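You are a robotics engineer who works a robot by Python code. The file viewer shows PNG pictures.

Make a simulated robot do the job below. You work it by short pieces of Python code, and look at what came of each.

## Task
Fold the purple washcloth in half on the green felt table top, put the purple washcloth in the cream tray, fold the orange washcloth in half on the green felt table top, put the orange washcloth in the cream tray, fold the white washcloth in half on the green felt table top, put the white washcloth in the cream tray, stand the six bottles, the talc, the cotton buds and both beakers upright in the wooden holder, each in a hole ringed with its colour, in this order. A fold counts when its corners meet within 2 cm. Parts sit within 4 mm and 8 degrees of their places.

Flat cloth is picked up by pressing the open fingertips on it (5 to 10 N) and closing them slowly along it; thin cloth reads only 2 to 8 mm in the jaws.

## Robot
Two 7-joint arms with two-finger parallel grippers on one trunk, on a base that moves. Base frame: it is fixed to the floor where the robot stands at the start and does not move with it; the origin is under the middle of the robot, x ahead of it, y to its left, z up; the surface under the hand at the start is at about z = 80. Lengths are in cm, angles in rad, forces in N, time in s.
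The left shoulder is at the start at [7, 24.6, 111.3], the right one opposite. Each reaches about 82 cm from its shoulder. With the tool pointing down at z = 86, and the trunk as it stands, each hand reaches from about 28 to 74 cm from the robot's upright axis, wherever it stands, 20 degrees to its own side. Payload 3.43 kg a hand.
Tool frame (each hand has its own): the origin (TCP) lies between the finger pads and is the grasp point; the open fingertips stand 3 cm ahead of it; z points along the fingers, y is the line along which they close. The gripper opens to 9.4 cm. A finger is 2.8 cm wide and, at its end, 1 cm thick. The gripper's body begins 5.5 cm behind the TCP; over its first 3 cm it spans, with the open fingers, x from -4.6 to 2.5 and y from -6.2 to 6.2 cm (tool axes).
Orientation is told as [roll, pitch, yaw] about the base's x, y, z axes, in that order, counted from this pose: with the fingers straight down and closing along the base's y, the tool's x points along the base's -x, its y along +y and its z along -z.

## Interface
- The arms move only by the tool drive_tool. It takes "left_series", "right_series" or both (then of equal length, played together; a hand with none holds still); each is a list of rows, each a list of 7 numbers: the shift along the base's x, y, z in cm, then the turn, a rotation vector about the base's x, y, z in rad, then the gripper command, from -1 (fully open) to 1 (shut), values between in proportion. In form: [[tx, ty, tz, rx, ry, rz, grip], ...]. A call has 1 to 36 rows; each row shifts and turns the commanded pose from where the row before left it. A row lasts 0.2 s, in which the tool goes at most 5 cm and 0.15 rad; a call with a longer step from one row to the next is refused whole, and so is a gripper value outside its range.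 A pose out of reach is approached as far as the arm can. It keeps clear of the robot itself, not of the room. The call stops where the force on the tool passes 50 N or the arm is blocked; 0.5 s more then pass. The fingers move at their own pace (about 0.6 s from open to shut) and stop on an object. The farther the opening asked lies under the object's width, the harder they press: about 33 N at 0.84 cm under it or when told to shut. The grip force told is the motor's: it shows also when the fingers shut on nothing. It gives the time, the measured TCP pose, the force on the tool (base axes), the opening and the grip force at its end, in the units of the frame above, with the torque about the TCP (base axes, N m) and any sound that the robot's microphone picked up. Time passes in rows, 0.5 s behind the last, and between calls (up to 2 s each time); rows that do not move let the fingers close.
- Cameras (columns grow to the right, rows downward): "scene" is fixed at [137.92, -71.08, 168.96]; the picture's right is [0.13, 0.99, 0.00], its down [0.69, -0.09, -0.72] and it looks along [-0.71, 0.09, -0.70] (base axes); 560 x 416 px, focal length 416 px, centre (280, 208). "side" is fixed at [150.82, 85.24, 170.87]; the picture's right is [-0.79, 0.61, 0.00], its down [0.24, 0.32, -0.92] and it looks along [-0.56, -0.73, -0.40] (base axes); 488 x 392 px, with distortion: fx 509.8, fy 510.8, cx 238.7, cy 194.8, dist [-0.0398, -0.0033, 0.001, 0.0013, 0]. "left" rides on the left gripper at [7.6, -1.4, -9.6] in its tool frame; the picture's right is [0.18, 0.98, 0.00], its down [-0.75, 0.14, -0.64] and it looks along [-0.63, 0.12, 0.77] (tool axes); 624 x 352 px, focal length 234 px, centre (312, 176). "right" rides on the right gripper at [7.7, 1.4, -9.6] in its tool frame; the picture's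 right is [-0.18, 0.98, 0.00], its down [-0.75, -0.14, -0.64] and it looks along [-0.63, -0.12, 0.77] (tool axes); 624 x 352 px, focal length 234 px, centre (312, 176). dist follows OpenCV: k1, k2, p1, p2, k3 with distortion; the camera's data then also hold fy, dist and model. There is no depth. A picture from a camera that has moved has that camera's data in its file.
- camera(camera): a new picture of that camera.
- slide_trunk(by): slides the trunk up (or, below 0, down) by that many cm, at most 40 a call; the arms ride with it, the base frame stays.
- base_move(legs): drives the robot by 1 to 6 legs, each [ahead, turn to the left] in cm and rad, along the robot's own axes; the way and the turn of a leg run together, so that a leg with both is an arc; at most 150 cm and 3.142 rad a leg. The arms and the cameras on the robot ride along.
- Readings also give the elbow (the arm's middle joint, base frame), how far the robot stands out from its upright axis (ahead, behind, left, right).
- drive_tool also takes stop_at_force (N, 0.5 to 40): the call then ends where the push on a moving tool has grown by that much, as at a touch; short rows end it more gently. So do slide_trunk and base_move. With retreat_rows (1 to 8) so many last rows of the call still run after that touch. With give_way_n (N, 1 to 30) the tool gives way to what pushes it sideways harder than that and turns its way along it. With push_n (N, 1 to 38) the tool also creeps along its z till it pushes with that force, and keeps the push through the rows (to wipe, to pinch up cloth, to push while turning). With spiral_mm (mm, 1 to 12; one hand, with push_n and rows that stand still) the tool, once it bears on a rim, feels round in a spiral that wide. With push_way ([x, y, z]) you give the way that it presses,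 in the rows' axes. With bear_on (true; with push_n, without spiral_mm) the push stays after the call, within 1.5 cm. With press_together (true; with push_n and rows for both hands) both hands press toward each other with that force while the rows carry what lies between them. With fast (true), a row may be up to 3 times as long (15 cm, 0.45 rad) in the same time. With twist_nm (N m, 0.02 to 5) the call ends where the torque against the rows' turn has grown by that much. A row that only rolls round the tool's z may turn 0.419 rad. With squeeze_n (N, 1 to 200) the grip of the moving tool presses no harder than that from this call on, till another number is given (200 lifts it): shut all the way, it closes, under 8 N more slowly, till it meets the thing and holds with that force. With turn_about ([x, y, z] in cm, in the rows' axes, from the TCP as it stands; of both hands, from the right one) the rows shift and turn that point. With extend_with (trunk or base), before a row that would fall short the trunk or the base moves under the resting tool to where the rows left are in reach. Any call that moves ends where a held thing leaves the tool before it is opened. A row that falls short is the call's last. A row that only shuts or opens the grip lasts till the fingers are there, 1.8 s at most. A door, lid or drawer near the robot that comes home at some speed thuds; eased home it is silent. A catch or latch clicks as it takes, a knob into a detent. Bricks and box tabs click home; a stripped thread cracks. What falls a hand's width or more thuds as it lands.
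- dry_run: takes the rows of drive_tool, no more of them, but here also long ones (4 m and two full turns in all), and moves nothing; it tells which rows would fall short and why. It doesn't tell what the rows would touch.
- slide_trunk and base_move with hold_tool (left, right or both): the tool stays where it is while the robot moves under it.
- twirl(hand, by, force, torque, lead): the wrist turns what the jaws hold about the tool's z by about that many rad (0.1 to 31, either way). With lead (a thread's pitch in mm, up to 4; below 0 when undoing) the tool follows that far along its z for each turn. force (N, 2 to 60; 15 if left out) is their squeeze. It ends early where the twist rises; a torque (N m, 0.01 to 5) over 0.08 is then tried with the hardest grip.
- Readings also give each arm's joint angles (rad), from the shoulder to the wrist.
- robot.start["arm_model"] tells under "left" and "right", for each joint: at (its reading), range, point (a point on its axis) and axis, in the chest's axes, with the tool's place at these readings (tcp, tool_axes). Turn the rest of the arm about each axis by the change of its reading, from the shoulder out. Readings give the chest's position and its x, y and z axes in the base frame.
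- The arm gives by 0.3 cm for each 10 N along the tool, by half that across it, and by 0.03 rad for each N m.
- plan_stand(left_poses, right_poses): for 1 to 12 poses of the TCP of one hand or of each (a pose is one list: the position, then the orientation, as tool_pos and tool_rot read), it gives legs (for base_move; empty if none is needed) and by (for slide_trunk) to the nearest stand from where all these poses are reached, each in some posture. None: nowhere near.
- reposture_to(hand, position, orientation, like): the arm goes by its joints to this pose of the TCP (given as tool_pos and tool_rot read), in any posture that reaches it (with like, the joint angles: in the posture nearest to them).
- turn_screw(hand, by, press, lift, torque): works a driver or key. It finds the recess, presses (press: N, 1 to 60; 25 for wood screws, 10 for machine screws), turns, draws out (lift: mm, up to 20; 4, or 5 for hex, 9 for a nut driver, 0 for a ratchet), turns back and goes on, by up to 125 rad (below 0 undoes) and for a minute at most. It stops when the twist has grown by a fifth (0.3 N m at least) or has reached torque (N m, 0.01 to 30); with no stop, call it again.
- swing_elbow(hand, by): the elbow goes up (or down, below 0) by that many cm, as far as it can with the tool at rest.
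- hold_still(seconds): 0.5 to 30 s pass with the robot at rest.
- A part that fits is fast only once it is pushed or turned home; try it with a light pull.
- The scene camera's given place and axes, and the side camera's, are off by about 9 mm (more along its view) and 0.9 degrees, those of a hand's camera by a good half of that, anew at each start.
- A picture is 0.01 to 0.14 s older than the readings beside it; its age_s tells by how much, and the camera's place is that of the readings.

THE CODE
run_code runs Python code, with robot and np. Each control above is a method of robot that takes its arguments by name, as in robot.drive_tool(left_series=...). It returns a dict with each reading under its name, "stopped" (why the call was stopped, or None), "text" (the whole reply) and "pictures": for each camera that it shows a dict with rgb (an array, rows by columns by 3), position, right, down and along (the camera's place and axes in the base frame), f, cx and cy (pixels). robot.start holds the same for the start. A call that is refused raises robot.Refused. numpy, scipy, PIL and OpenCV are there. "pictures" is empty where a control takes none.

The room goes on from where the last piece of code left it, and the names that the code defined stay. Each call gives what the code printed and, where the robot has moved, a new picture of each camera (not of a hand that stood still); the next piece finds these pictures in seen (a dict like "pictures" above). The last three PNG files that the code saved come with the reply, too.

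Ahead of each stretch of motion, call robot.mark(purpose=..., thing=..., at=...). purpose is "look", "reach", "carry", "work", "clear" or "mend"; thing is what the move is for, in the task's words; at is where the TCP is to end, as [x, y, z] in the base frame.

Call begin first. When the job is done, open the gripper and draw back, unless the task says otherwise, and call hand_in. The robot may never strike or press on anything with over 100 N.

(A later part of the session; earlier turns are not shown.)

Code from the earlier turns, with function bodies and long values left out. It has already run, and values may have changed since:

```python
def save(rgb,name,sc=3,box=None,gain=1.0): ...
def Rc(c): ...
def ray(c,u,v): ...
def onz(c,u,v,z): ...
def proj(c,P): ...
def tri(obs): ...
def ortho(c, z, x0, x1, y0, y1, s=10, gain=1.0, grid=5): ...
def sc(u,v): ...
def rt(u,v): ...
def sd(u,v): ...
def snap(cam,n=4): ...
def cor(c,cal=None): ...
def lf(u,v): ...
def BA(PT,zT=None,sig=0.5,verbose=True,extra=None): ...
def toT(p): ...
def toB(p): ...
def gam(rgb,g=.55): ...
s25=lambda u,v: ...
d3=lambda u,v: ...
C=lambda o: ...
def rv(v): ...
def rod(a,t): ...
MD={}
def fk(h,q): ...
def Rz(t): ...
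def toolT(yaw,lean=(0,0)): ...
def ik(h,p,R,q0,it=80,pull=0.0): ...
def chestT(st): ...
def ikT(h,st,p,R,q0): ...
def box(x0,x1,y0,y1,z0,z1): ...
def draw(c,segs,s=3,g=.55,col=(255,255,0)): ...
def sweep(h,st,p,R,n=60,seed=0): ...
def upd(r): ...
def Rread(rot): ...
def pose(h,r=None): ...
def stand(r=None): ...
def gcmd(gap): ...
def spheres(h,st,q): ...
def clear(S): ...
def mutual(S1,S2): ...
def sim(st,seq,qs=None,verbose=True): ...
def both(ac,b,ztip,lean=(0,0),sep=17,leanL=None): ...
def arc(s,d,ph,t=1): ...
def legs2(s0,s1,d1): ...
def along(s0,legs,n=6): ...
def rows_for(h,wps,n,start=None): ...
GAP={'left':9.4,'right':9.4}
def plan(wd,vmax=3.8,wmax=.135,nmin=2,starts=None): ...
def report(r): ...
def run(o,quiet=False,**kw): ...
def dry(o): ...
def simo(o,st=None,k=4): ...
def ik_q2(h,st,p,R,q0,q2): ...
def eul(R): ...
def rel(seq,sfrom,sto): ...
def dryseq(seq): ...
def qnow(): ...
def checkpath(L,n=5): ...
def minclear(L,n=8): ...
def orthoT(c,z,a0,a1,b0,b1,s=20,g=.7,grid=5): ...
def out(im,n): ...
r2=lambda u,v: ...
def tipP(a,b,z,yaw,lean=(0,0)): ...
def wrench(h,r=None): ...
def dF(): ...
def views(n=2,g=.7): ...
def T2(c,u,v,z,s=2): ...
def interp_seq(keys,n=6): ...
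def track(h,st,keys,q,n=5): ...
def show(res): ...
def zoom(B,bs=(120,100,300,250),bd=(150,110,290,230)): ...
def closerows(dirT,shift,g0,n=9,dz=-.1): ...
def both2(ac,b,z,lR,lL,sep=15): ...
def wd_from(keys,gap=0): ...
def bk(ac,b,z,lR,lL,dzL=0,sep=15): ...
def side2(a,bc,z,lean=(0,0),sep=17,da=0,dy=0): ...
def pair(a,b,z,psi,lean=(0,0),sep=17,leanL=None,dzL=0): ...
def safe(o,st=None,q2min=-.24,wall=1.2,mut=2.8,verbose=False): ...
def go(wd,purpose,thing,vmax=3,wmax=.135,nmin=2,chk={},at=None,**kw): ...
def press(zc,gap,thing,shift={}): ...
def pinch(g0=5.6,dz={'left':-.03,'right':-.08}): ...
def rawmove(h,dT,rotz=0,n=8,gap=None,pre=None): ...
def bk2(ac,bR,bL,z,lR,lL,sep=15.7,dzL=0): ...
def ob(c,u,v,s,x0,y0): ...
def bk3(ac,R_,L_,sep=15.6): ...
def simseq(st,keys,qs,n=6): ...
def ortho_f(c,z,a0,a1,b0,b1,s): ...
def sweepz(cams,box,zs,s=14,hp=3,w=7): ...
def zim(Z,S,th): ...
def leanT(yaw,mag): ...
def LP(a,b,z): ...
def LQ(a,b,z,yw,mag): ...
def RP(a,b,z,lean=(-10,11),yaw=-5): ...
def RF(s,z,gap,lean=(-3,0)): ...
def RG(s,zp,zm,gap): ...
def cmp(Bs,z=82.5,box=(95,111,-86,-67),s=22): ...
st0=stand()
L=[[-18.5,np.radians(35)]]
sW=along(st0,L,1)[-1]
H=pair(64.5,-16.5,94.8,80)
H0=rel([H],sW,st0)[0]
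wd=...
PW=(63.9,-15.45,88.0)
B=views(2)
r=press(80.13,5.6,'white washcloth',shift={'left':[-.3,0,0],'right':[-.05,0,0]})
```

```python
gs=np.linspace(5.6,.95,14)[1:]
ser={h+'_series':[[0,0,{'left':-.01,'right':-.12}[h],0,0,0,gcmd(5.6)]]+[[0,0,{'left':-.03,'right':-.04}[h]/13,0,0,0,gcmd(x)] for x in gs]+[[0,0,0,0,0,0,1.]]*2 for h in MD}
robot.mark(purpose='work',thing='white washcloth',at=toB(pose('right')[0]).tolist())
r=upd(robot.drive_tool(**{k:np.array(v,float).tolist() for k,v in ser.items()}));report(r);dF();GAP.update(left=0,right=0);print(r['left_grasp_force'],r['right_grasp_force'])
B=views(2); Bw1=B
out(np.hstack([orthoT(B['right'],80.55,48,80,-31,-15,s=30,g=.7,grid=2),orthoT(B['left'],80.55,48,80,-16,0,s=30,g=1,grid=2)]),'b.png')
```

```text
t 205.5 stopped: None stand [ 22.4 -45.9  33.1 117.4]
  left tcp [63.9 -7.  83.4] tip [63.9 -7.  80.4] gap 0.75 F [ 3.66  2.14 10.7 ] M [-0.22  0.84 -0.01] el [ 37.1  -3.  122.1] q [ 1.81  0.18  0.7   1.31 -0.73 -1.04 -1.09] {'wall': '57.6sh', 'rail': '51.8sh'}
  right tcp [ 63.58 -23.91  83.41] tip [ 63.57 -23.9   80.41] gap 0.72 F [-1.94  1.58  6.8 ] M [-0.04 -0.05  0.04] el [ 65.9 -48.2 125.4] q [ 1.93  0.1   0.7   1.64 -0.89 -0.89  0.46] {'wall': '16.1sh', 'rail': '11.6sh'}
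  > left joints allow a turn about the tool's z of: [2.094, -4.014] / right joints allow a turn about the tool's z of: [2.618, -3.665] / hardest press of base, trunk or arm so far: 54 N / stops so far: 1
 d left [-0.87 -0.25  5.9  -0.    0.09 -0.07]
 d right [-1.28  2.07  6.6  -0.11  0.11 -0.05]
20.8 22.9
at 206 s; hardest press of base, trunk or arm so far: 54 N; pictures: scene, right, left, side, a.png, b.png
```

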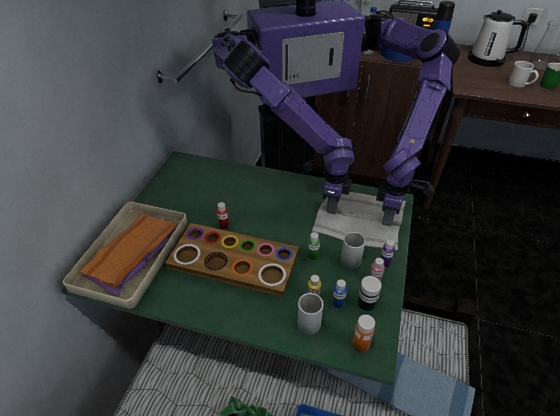

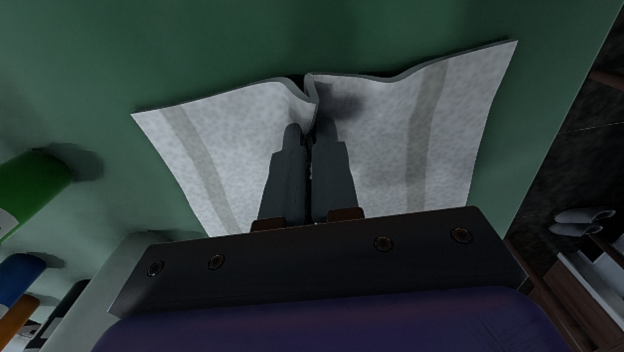

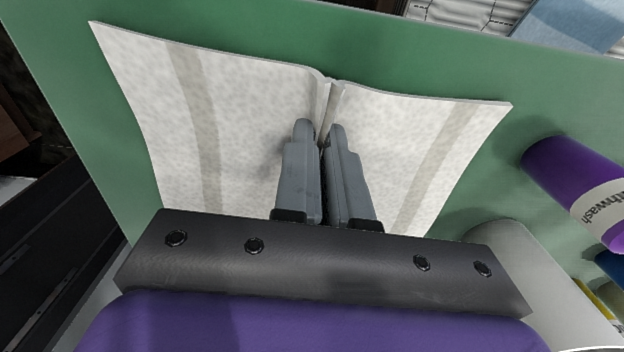

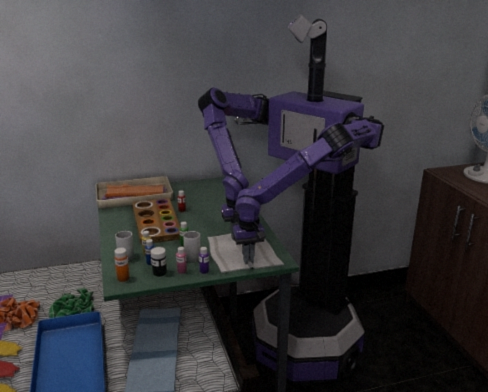

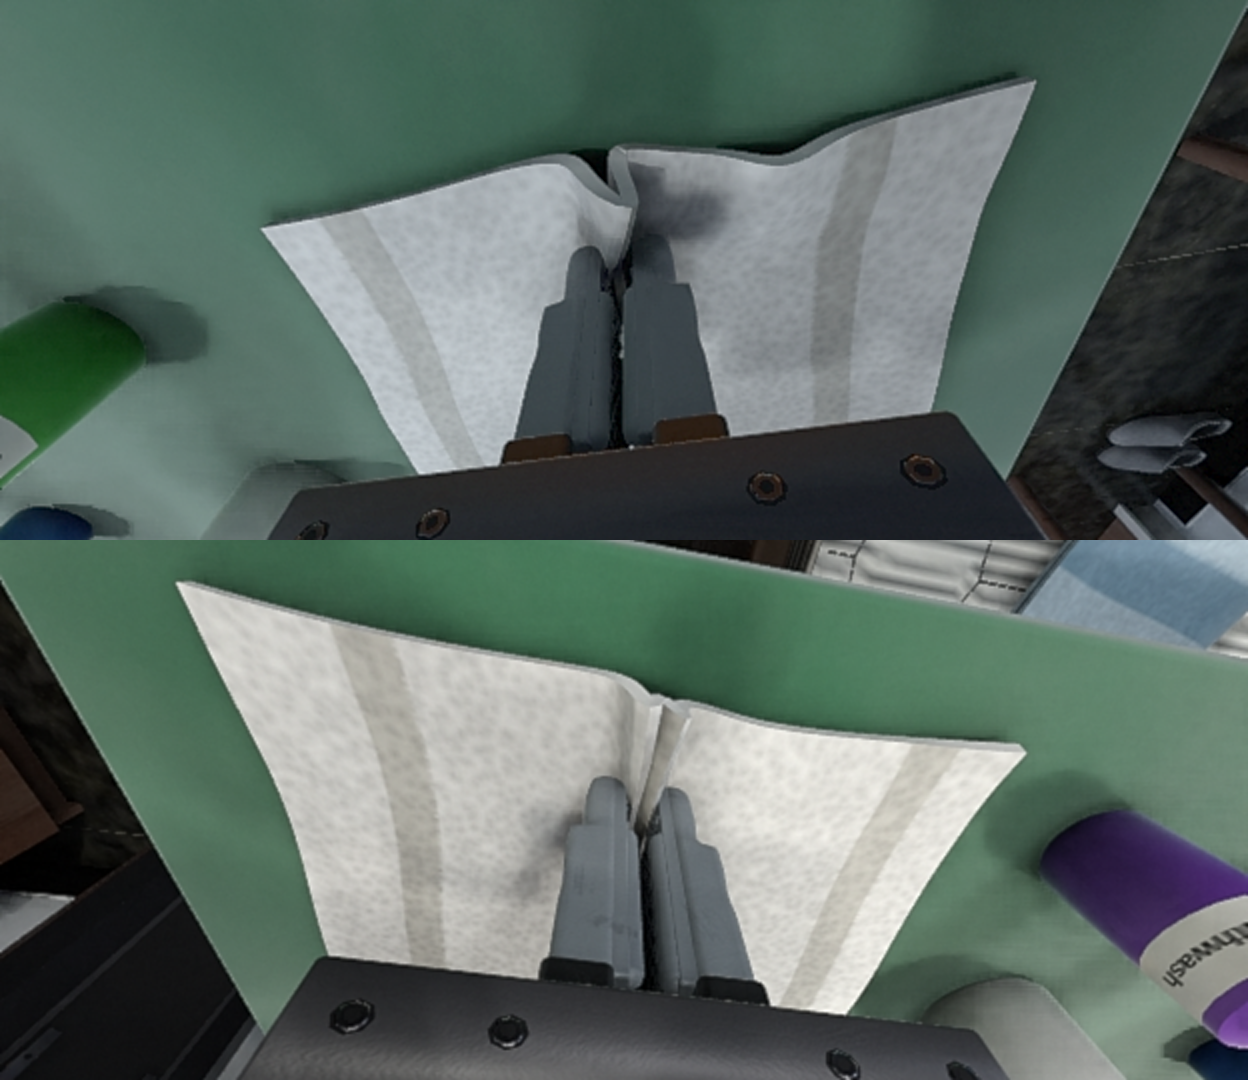

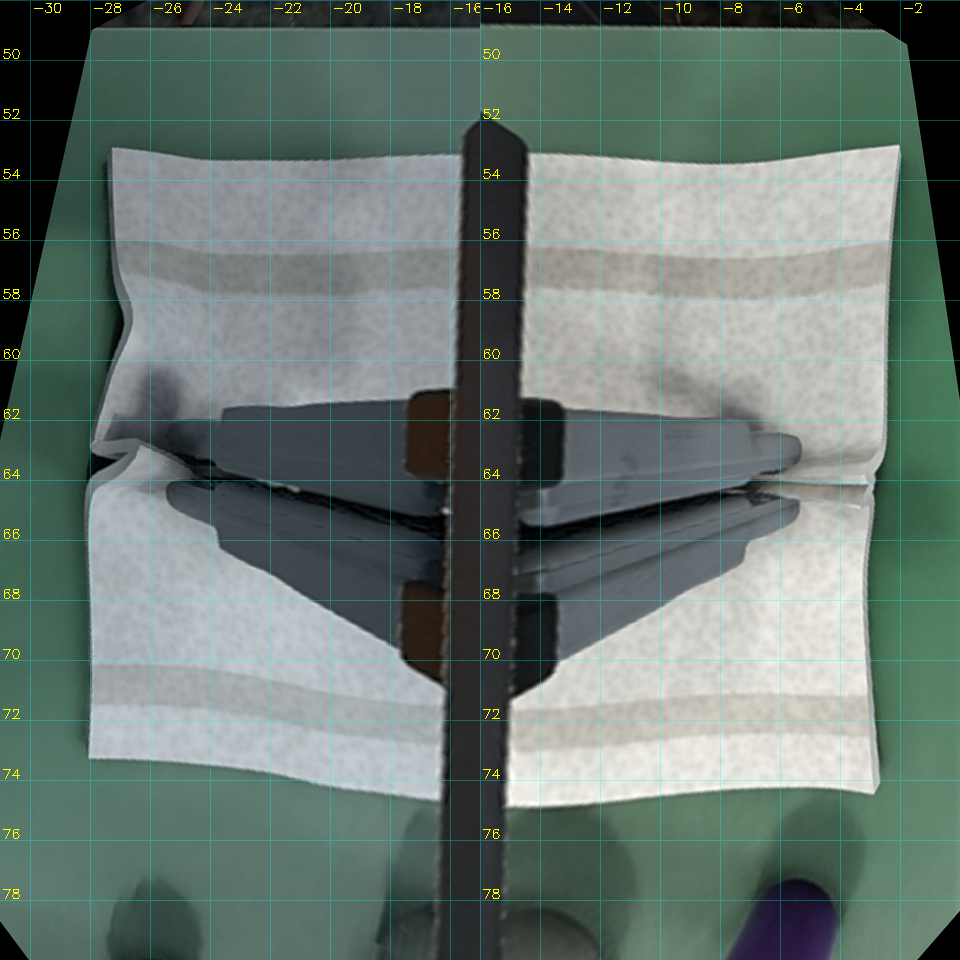

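```python
PW=(63.75,-15.45,88.8)
r=go(wd_from([(.3,pair(63.9,PW[1],84,PW[2],sep=17.05),0),(1,pair(66,PW[1],92.3,PW[2],sep=17.25),0)]),'work','white washcloth',vmax=1.8,nmin=9)
dF()
B=views(2); Bw2=B
zoom(B,(305,150,425,260),(190,170,300,280))
```

```text
safe True {'q2': 0.1, 'wall': 15.8, 'rail': 11.6, 'mut': 5.8, 'e': 0.0, 'q4': 1.29}
dry: 9 rows; every row is in reach
t 207.8 stopped: None stand [ 22.6 -45.8  33.  117.4]
  left tcp [66.25 -6.86 95.08] tip [66.25 -6.89 92.08] gap 0.75 F [ 4.8  -1.71  4.3 ] M [-0.28  0.79 -0.02] el [ 35.7  -3.5 127.5] q [ 2.    0.2   0.79  1.3  -0.54 -1.3  -1.06] {'wall': '57.4sh', 'rail': '51.7sh'}
  right tcp [ 65.92 -24.02  94.99] tip [ 65.91 -24.02  91.99] gap 0.7 F [-0.3   3.12 -0.3 ] M [ 0.19 -0.09  0.05] el [ 65.3 -52.7 131.4] q [ 2.15  0.23  0.8   1.71 -0.66 -1.14  0.4 ] {'wall': '15.9sh', 'rail': '12.1sh'}
  > left joints allow a turn about the tool's z of: [2.269, -3.665] / right joints allow a turn about the tool's z of: [2.793, -3.84] / hardest press of base, trunk or arm so far: 54 N / stops so far: 1
 d left [ 0.27 -4.1  -0.5  -0.06  0.04 -0.08]
 d right [ 0.37  3.6  -0.5   0.12  0.07 -0.04]
at 209 s; hardest press of base, trunk or arm so far: 54 N; pictures: scene, right, left, side, a.png, b.png, c.png
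```

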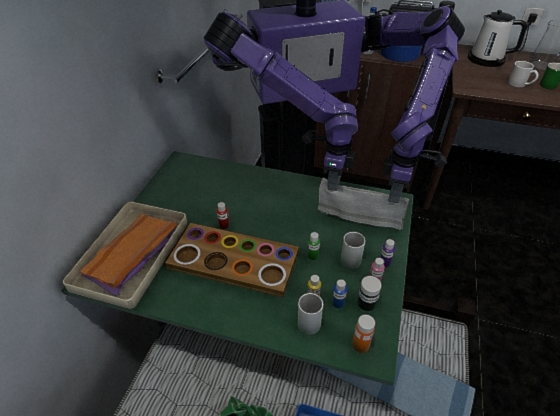

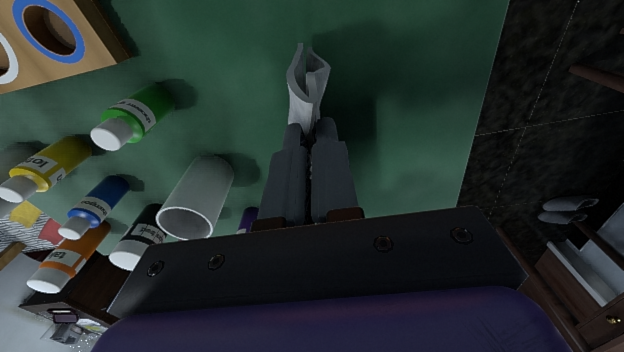

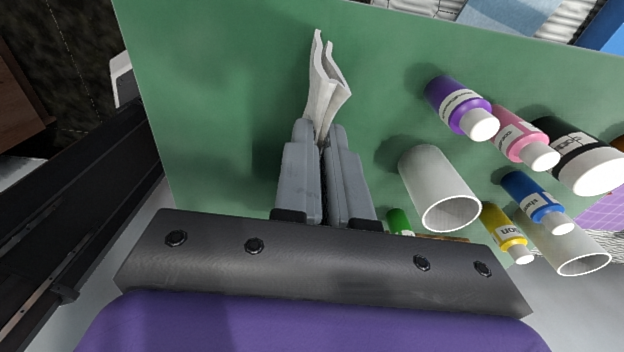

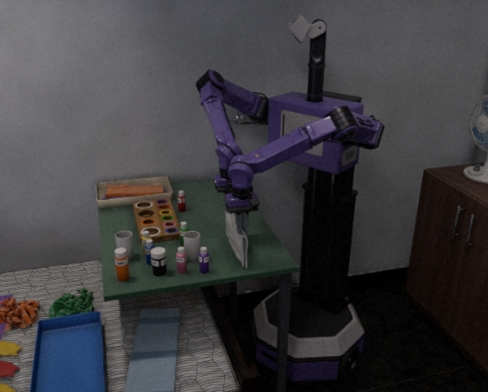

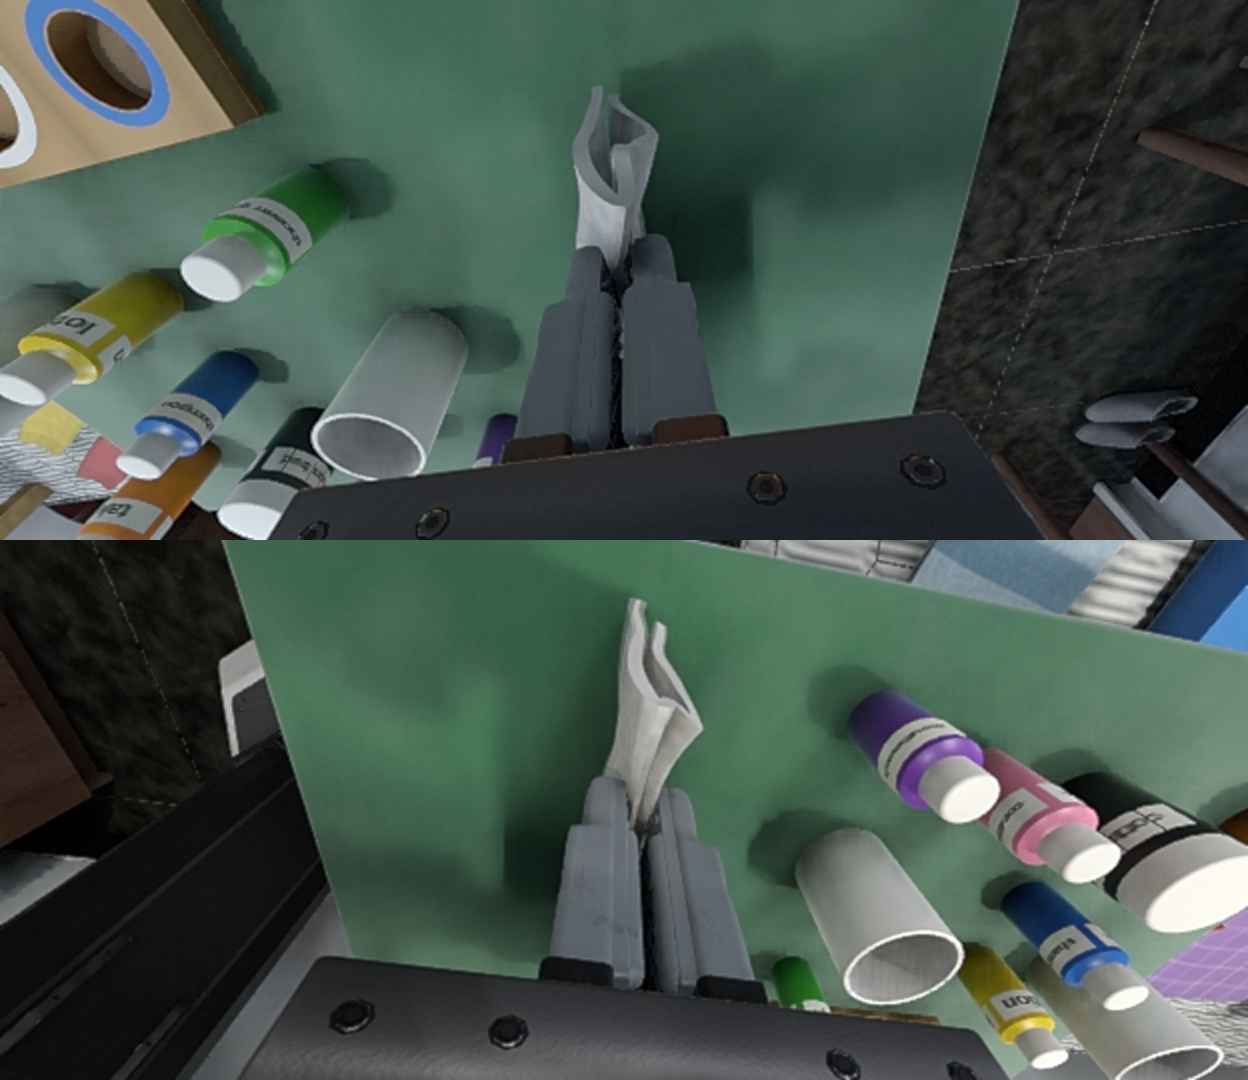

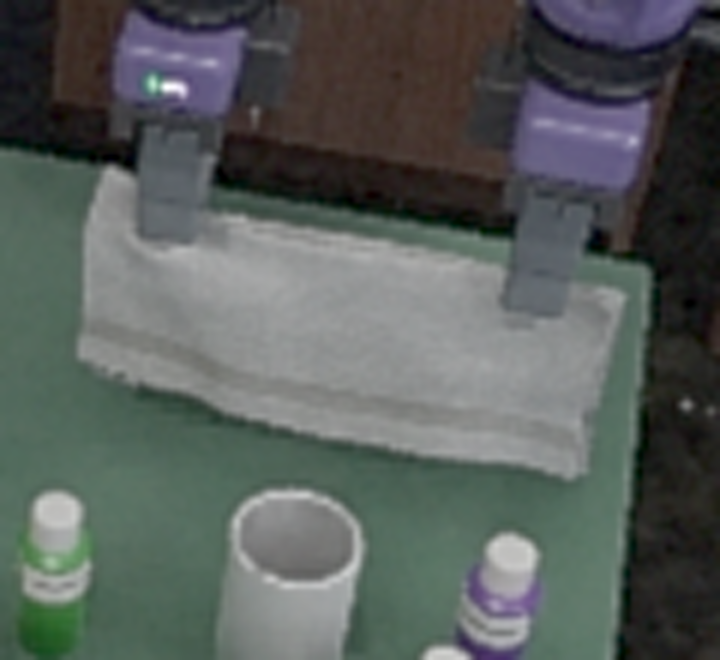

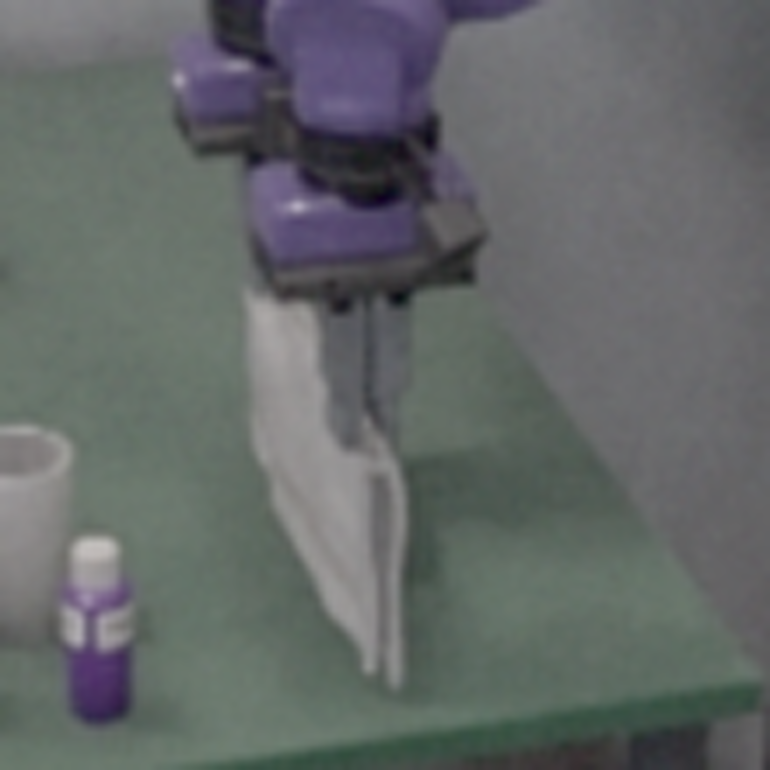

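```python
a0=66.1
arcs=[(.17,1.8,10.4,0),(.42,5,8.6,-2),(.68,8,5.6,-4),(.88,9.9,2.9,-5),(1,10.8,1.4,-6)]
wd=wd_from([(t,pair(a0-x,PW[1],80.22+h,PW[2],(l,0),sep=17.02),0) for t,x,h,l in arcs])
r=go(wd,'work','white washcloth',vmax=1.25,nmin=14)
dF()
B=views(2); Bw3=B
out(np.hstack([orthoT(B['right'],81,50,70,-31,-15,s=38,g=.7,grid=2),orthoT(B['left'],81,50,70,-16,0,s=38,g=1,grid=2)]),'b.png')
```

```text
safe True {'q2': -0.15, 'wall': 15.9, 'rail': 12.0, 'mut': 5.8, 'e': 0.01, 'q4': 1.3}
dry: 16 rows; every row is in reach
t 212.7 stopped: None stand [ 22.5 -45.8  33.1 117.3]
  left tcp [55.06 -6.9  84.61] tip [55.35 -6.9  81.62] gap 0.72 F [ 3.9  -0.57  7.1 ] M [-0.3   0.92 -0.02] el [ 31.3   0.2 127.9] q [ 2.06  0.38  0.55  1.82 -1.05 -0.74 -0.9 ] {'wall': '57.3sh', 'rail': '51.6sh'}
  right tcp [ 54.77 -24.01  84.66] tip [ 55.09 -24.01  81.68] gap 0.7 F [-0.28  3.34  0.4 ] M [0.11 0.02 0.07] el [ 59.5 -43.4 130.2] q [ 2.12 -0.16  0.7   1.85 -0.98 -0.76  0.81] {'wall': '15.9sh', 'rail': '12.0sh'}
  > left joints allow a turn about the tool's z of: [2.269, -4.538] / right joints allow a turn about the tool's z of: [0.873, -4.014] / hardest press of base, trunk or arm so far: 54 N / stops so far: 1
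 d left [-0.63 -2.96  2.3  -0.08  0.16 -0.08]
 d right [ 0.38  3.83  0.2   0.05  0.18 -0.02]
at 213 s; hardest press of base, trunk or arm so far: 54 N; pictures: scene, right, left, side, a.png, b.png
```

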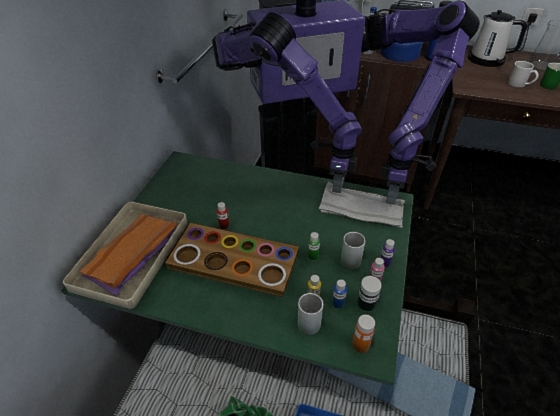

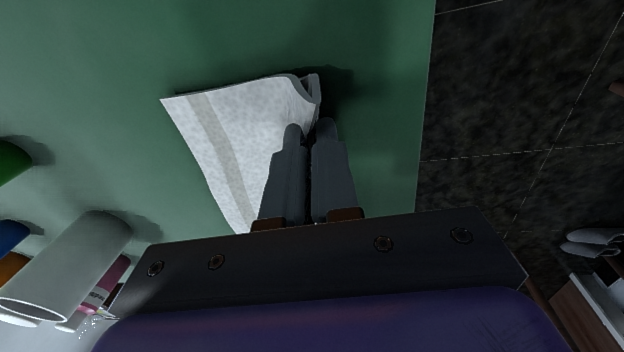

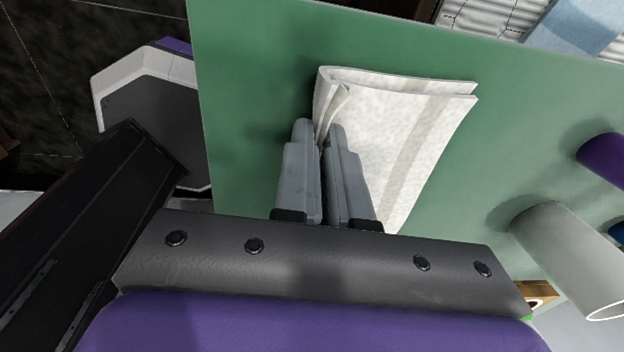

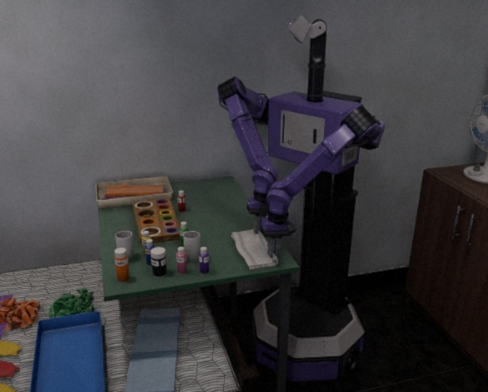

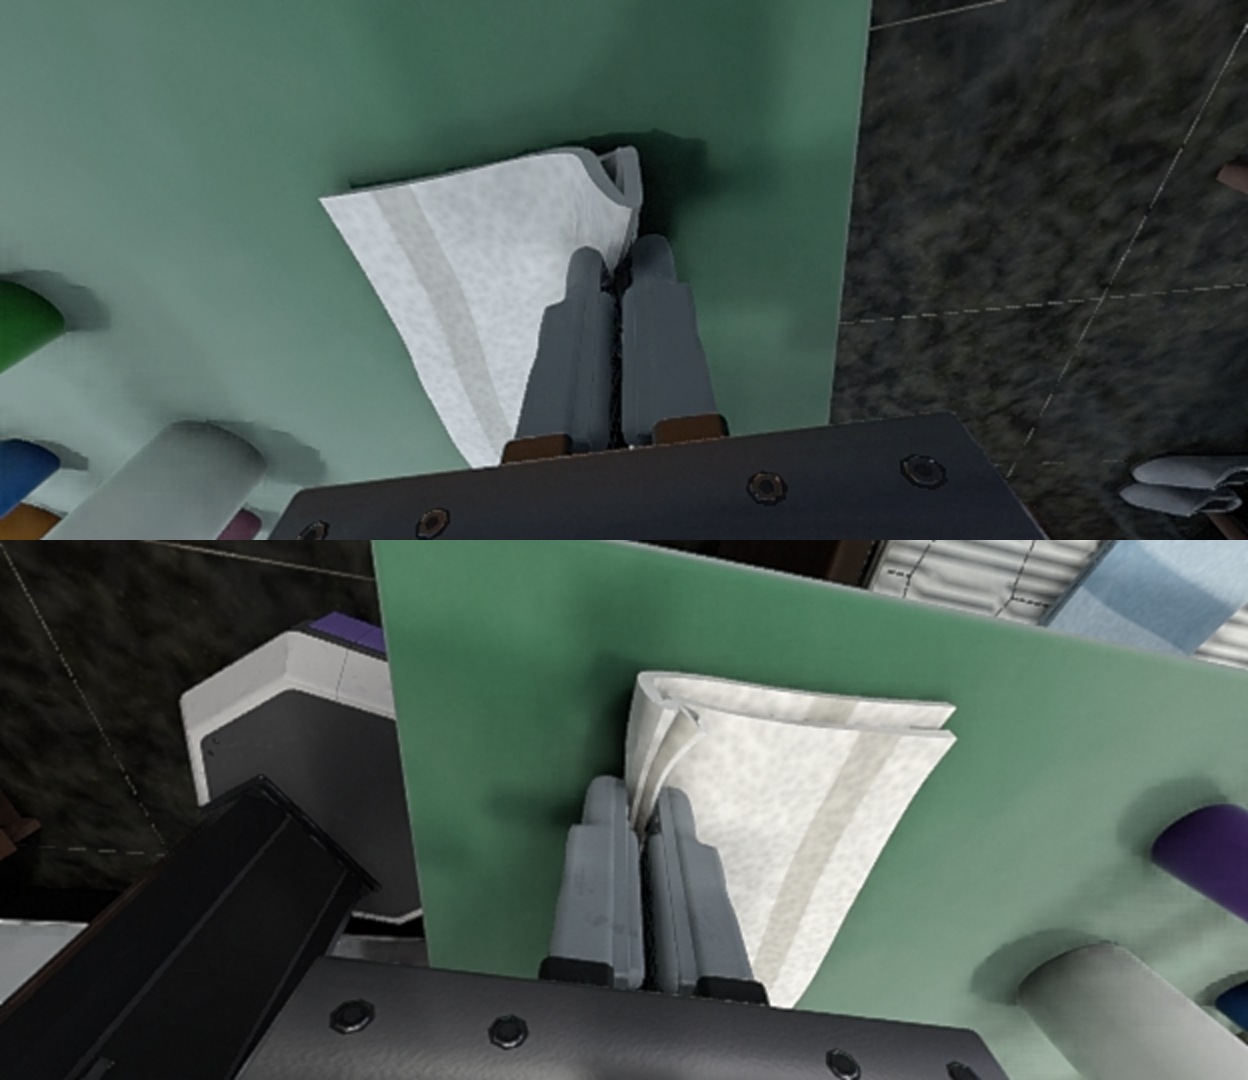

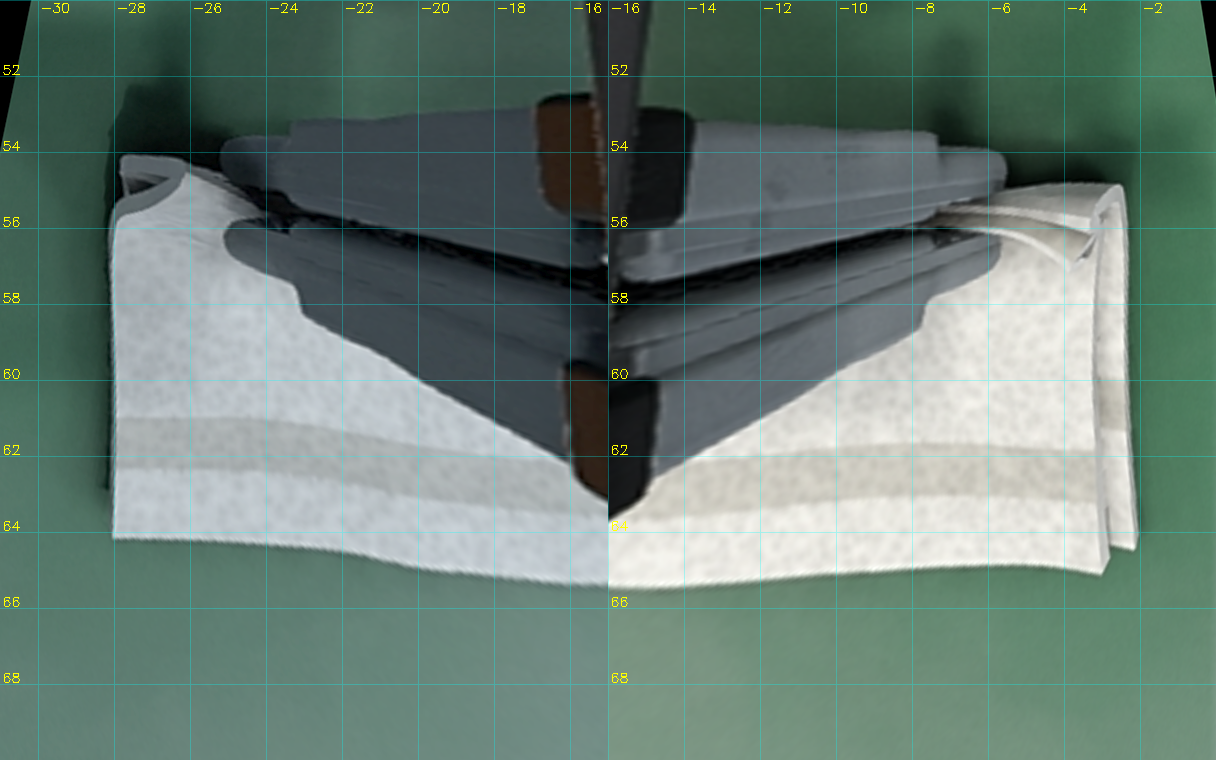

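```python
wd=wd_from([(.4,pair(55.2,PW[1],82.1,PW[2],(-5.5,0),sep=16.9),3.0),(.7,pair(55.3,PW[1],84.2,PW[2],(-4,0),sep=16.5),4.0),(1,pair(55.6,PW[1],87.3,PW[2],(-2,0),sep=16),4.4)])
r=go(wd,'clear','white washcloth',vmax=1.5,wmax=.06,nmin=9)
B=views(3); Bw4=B
out(np.hstack([orthoT(B['right'],81,50,70,-31,-15,s=38,g=.7,grid=2),orthoT(B['left'],81,50,70,-16,0,s=38,g=1,grid=2)]),'b.png')
save(gam(B['side']['rgb']),'c.png',12,(215,215,300,280))
```

```text
safe True {'q2': -0.16, 'wall': 15.8, 'rail': 12.0, 'mut': 4.8, 'e': 0.01, 'q4': 1.82}
dry: 9 rows; every row is in reach
t 215.1 stopped: None stand [ 22.6 -45.8  33.  117.3]
  left tcp [55.74 -7.43 90.21] tip [55.86 -7.41 87.21] gap 4.38 F [4.44 2.89 5.  ] M [-0.3   0.79  0.03] el [ 30.2  -0.3 130.6] q [ 2.16  0.39  0.61  1.82 -0.84 -0.93 -0.94] {'wall': '57.2sh', 'rail': '51.4sh'}
  right tcp [ 55.32 -23.45  90.17] tip [ 55.43 -23.46  87.17] gap 4.32 F [-0.14 -0.71 -0.4 ] M [ 0.08 -0.07  0.07] el [ 61.5 -47.1 132. ] q [ 2.17 -0.01  0.8   1.87 -0.81 -0.92  0.68] {'wall': '15.8sh', 'rail': '12.1sh'}
  > left joints allow a turn about the tool's z of: [2.269, -3.665] / right joints allow a turn about the tool's z of: [1.571, -4.189] / hardest press of base, trunk or arm so far: 54 N / stops so far: 1
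at 215 s; hardest press of base, trunk or arm so far: 54 N; pictures: scene, right, left, side, a.png, b.png, c.png
```

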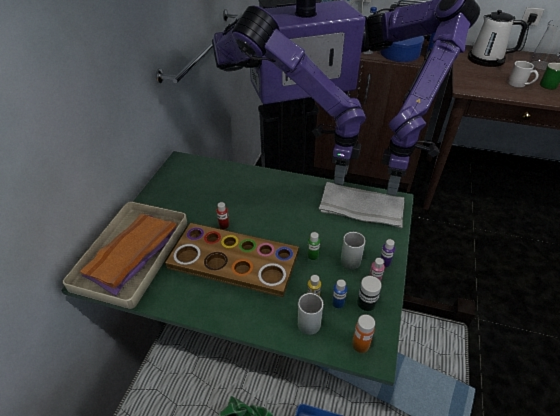

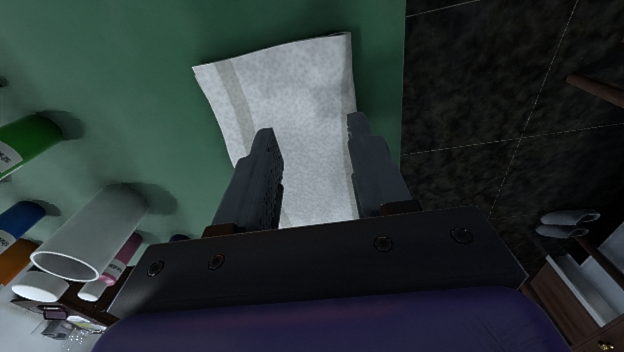

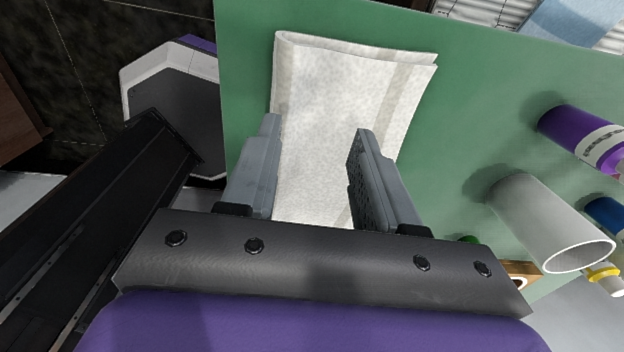

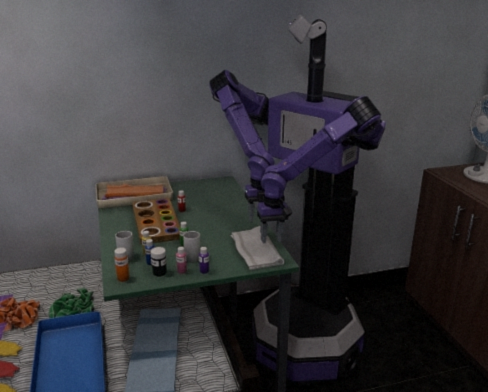

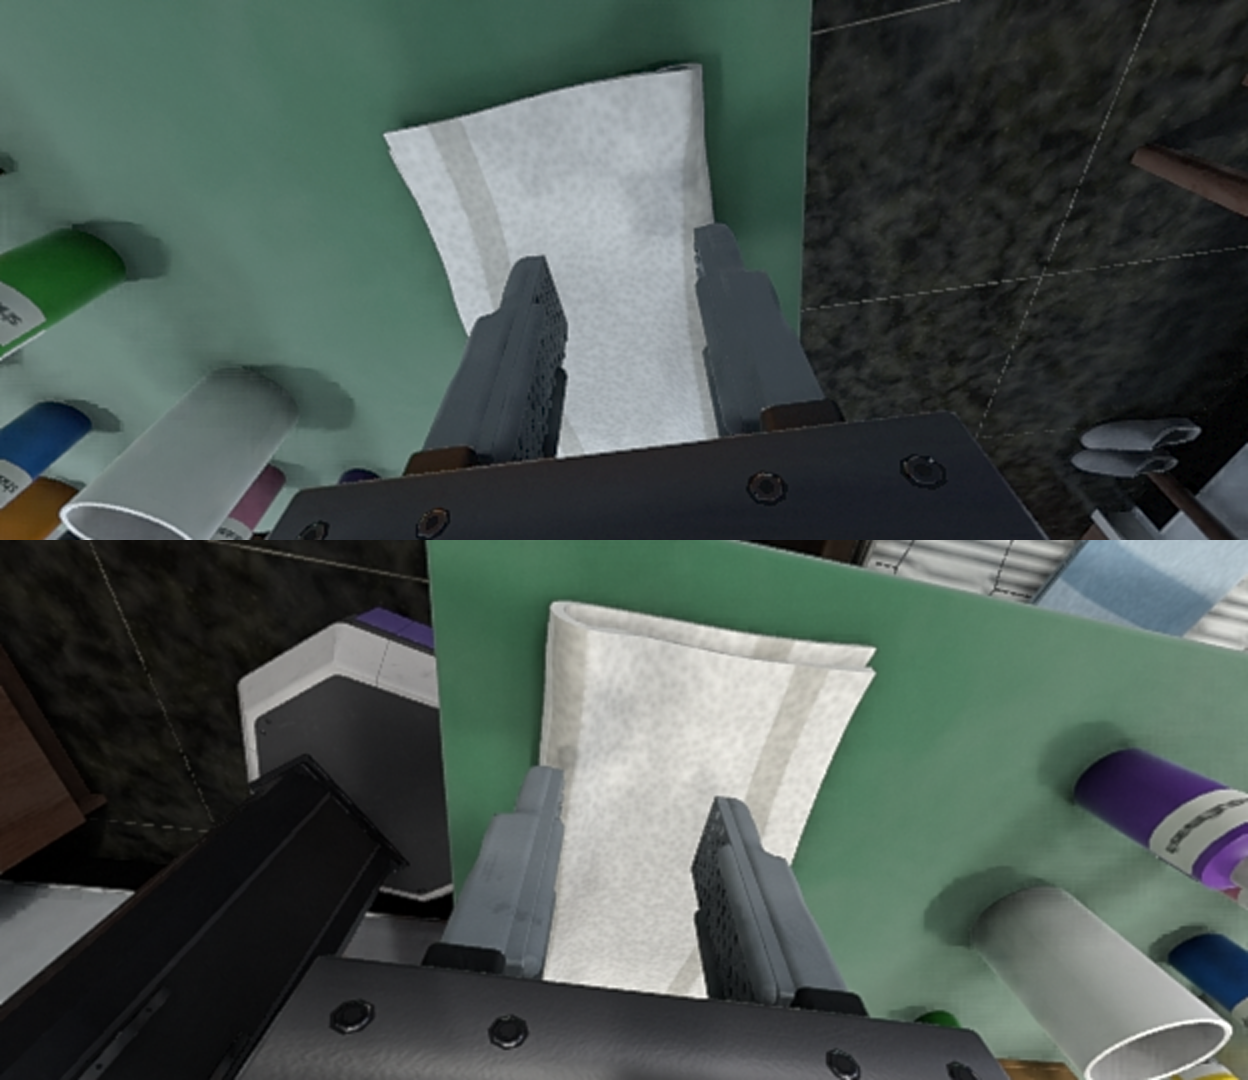

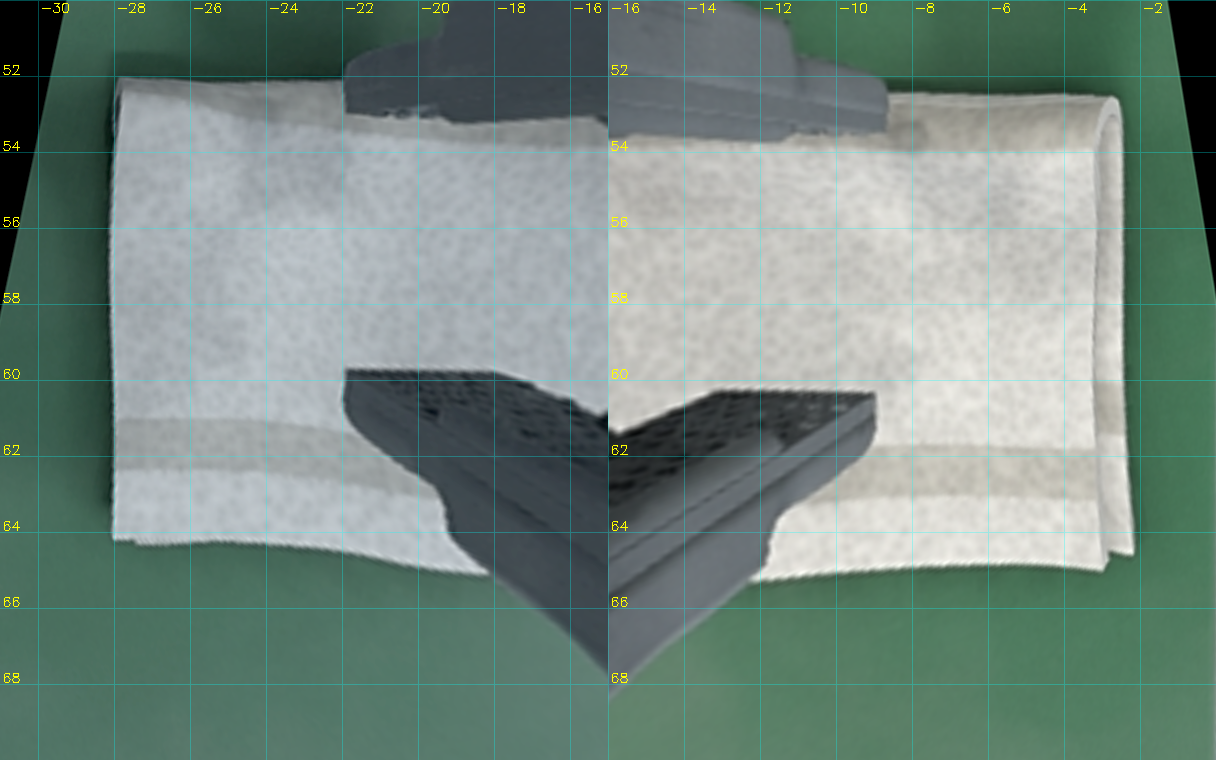

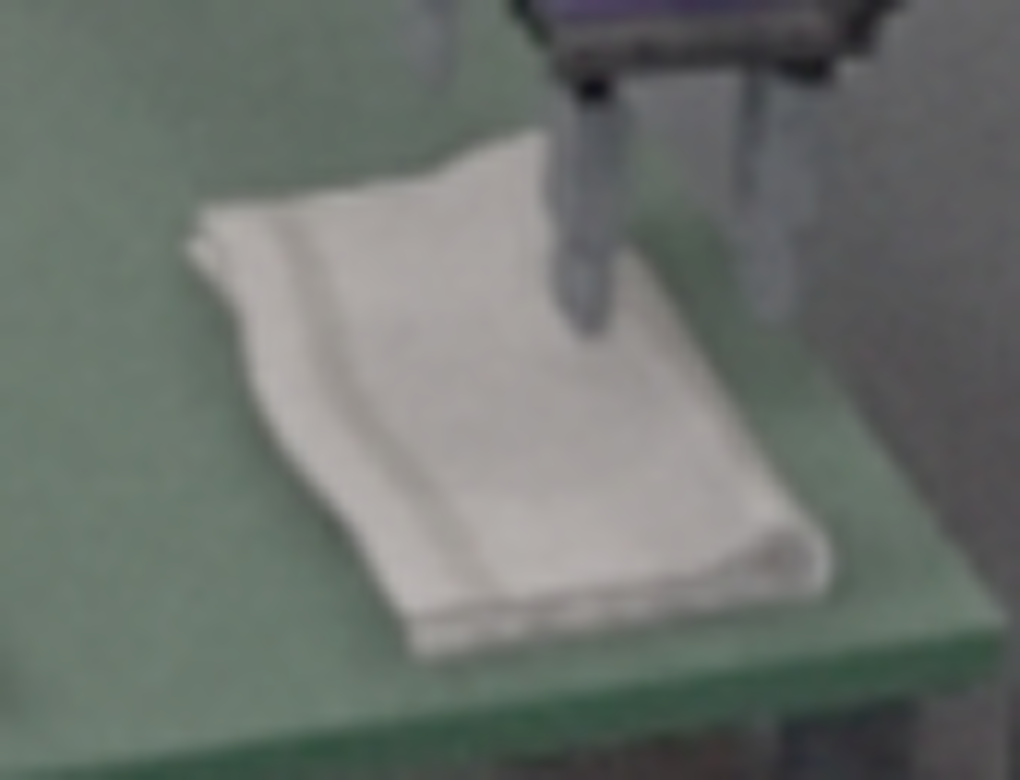

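```python
PC=(53.35,-15.3,88.9)
r=go(wd_from([(.6,pair(53.5,PC[1],83.6,PC[2],sep=15.8),4.0),(1,pair(PC[0],PC[1],81.75,PC[2],sep=15.8),4.0)]),'reach','white washcloth',vmax=1.6,nmin=6)
Z0={h:wrench(h) for h in MD}
B=views(2); Bw5=B
out(np.hstack([orthoT(B['right'],81,48,68,-31,-15,s=38,g=.7,grid=2),orthoT(B['left'],81,48,68,-16,0,s=38,g=1,grid=2)]),'b.png')
```

```text
safe True {'q2': -0.1, 'wall': 15.9, 'rail': 11.9, 'mut': 4.5, 'e': 0.01, 'q4': 1.82}
dry: 7 rows; every row is in reach
t 216.9 stopped: None stand [ 22.6 -45.8  33.  117.4]
  left tcp [53.57 -7.39 84.78] tip [53.56 -7.4  81.78] gap 4.09 F [4.94 2.45 5.5 ] M [-0.22  0.8   0.05] el [ 31.5   0.1 128. ] q [ 2.05  0.37  0.56  1.81 -0.94 -0.85 -0.93] {'wall': '57.3sh', 'rail': '51.6sh'}
  right tcp [ 53.15 -23.23  84.76] tip [ 53.16 -23.22  81.76] gap 4.0 F [-0.45  0.03  0.  ] M [-0.   -0.12  0.09] el [ 61.3 -44.1 128.7] q [ 2.05 -0.1   0.75  1.82 -0.92 -0.8   0.73] {'wall': '16.0sh', 'rail': '11.9sh'}
  > left joints allow a turn about the tool's z of: [2.269, -4.014] / right joints allow a turn about the tool's z of: [1.222, -4.014] / hardest press of base, trunk or arm so far: 54 N / stops so far: 1
at 217 s; hardest press of base, trunk or arm so far: 54 N; pictures: scene, right, left, side, a.png, b.png
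```

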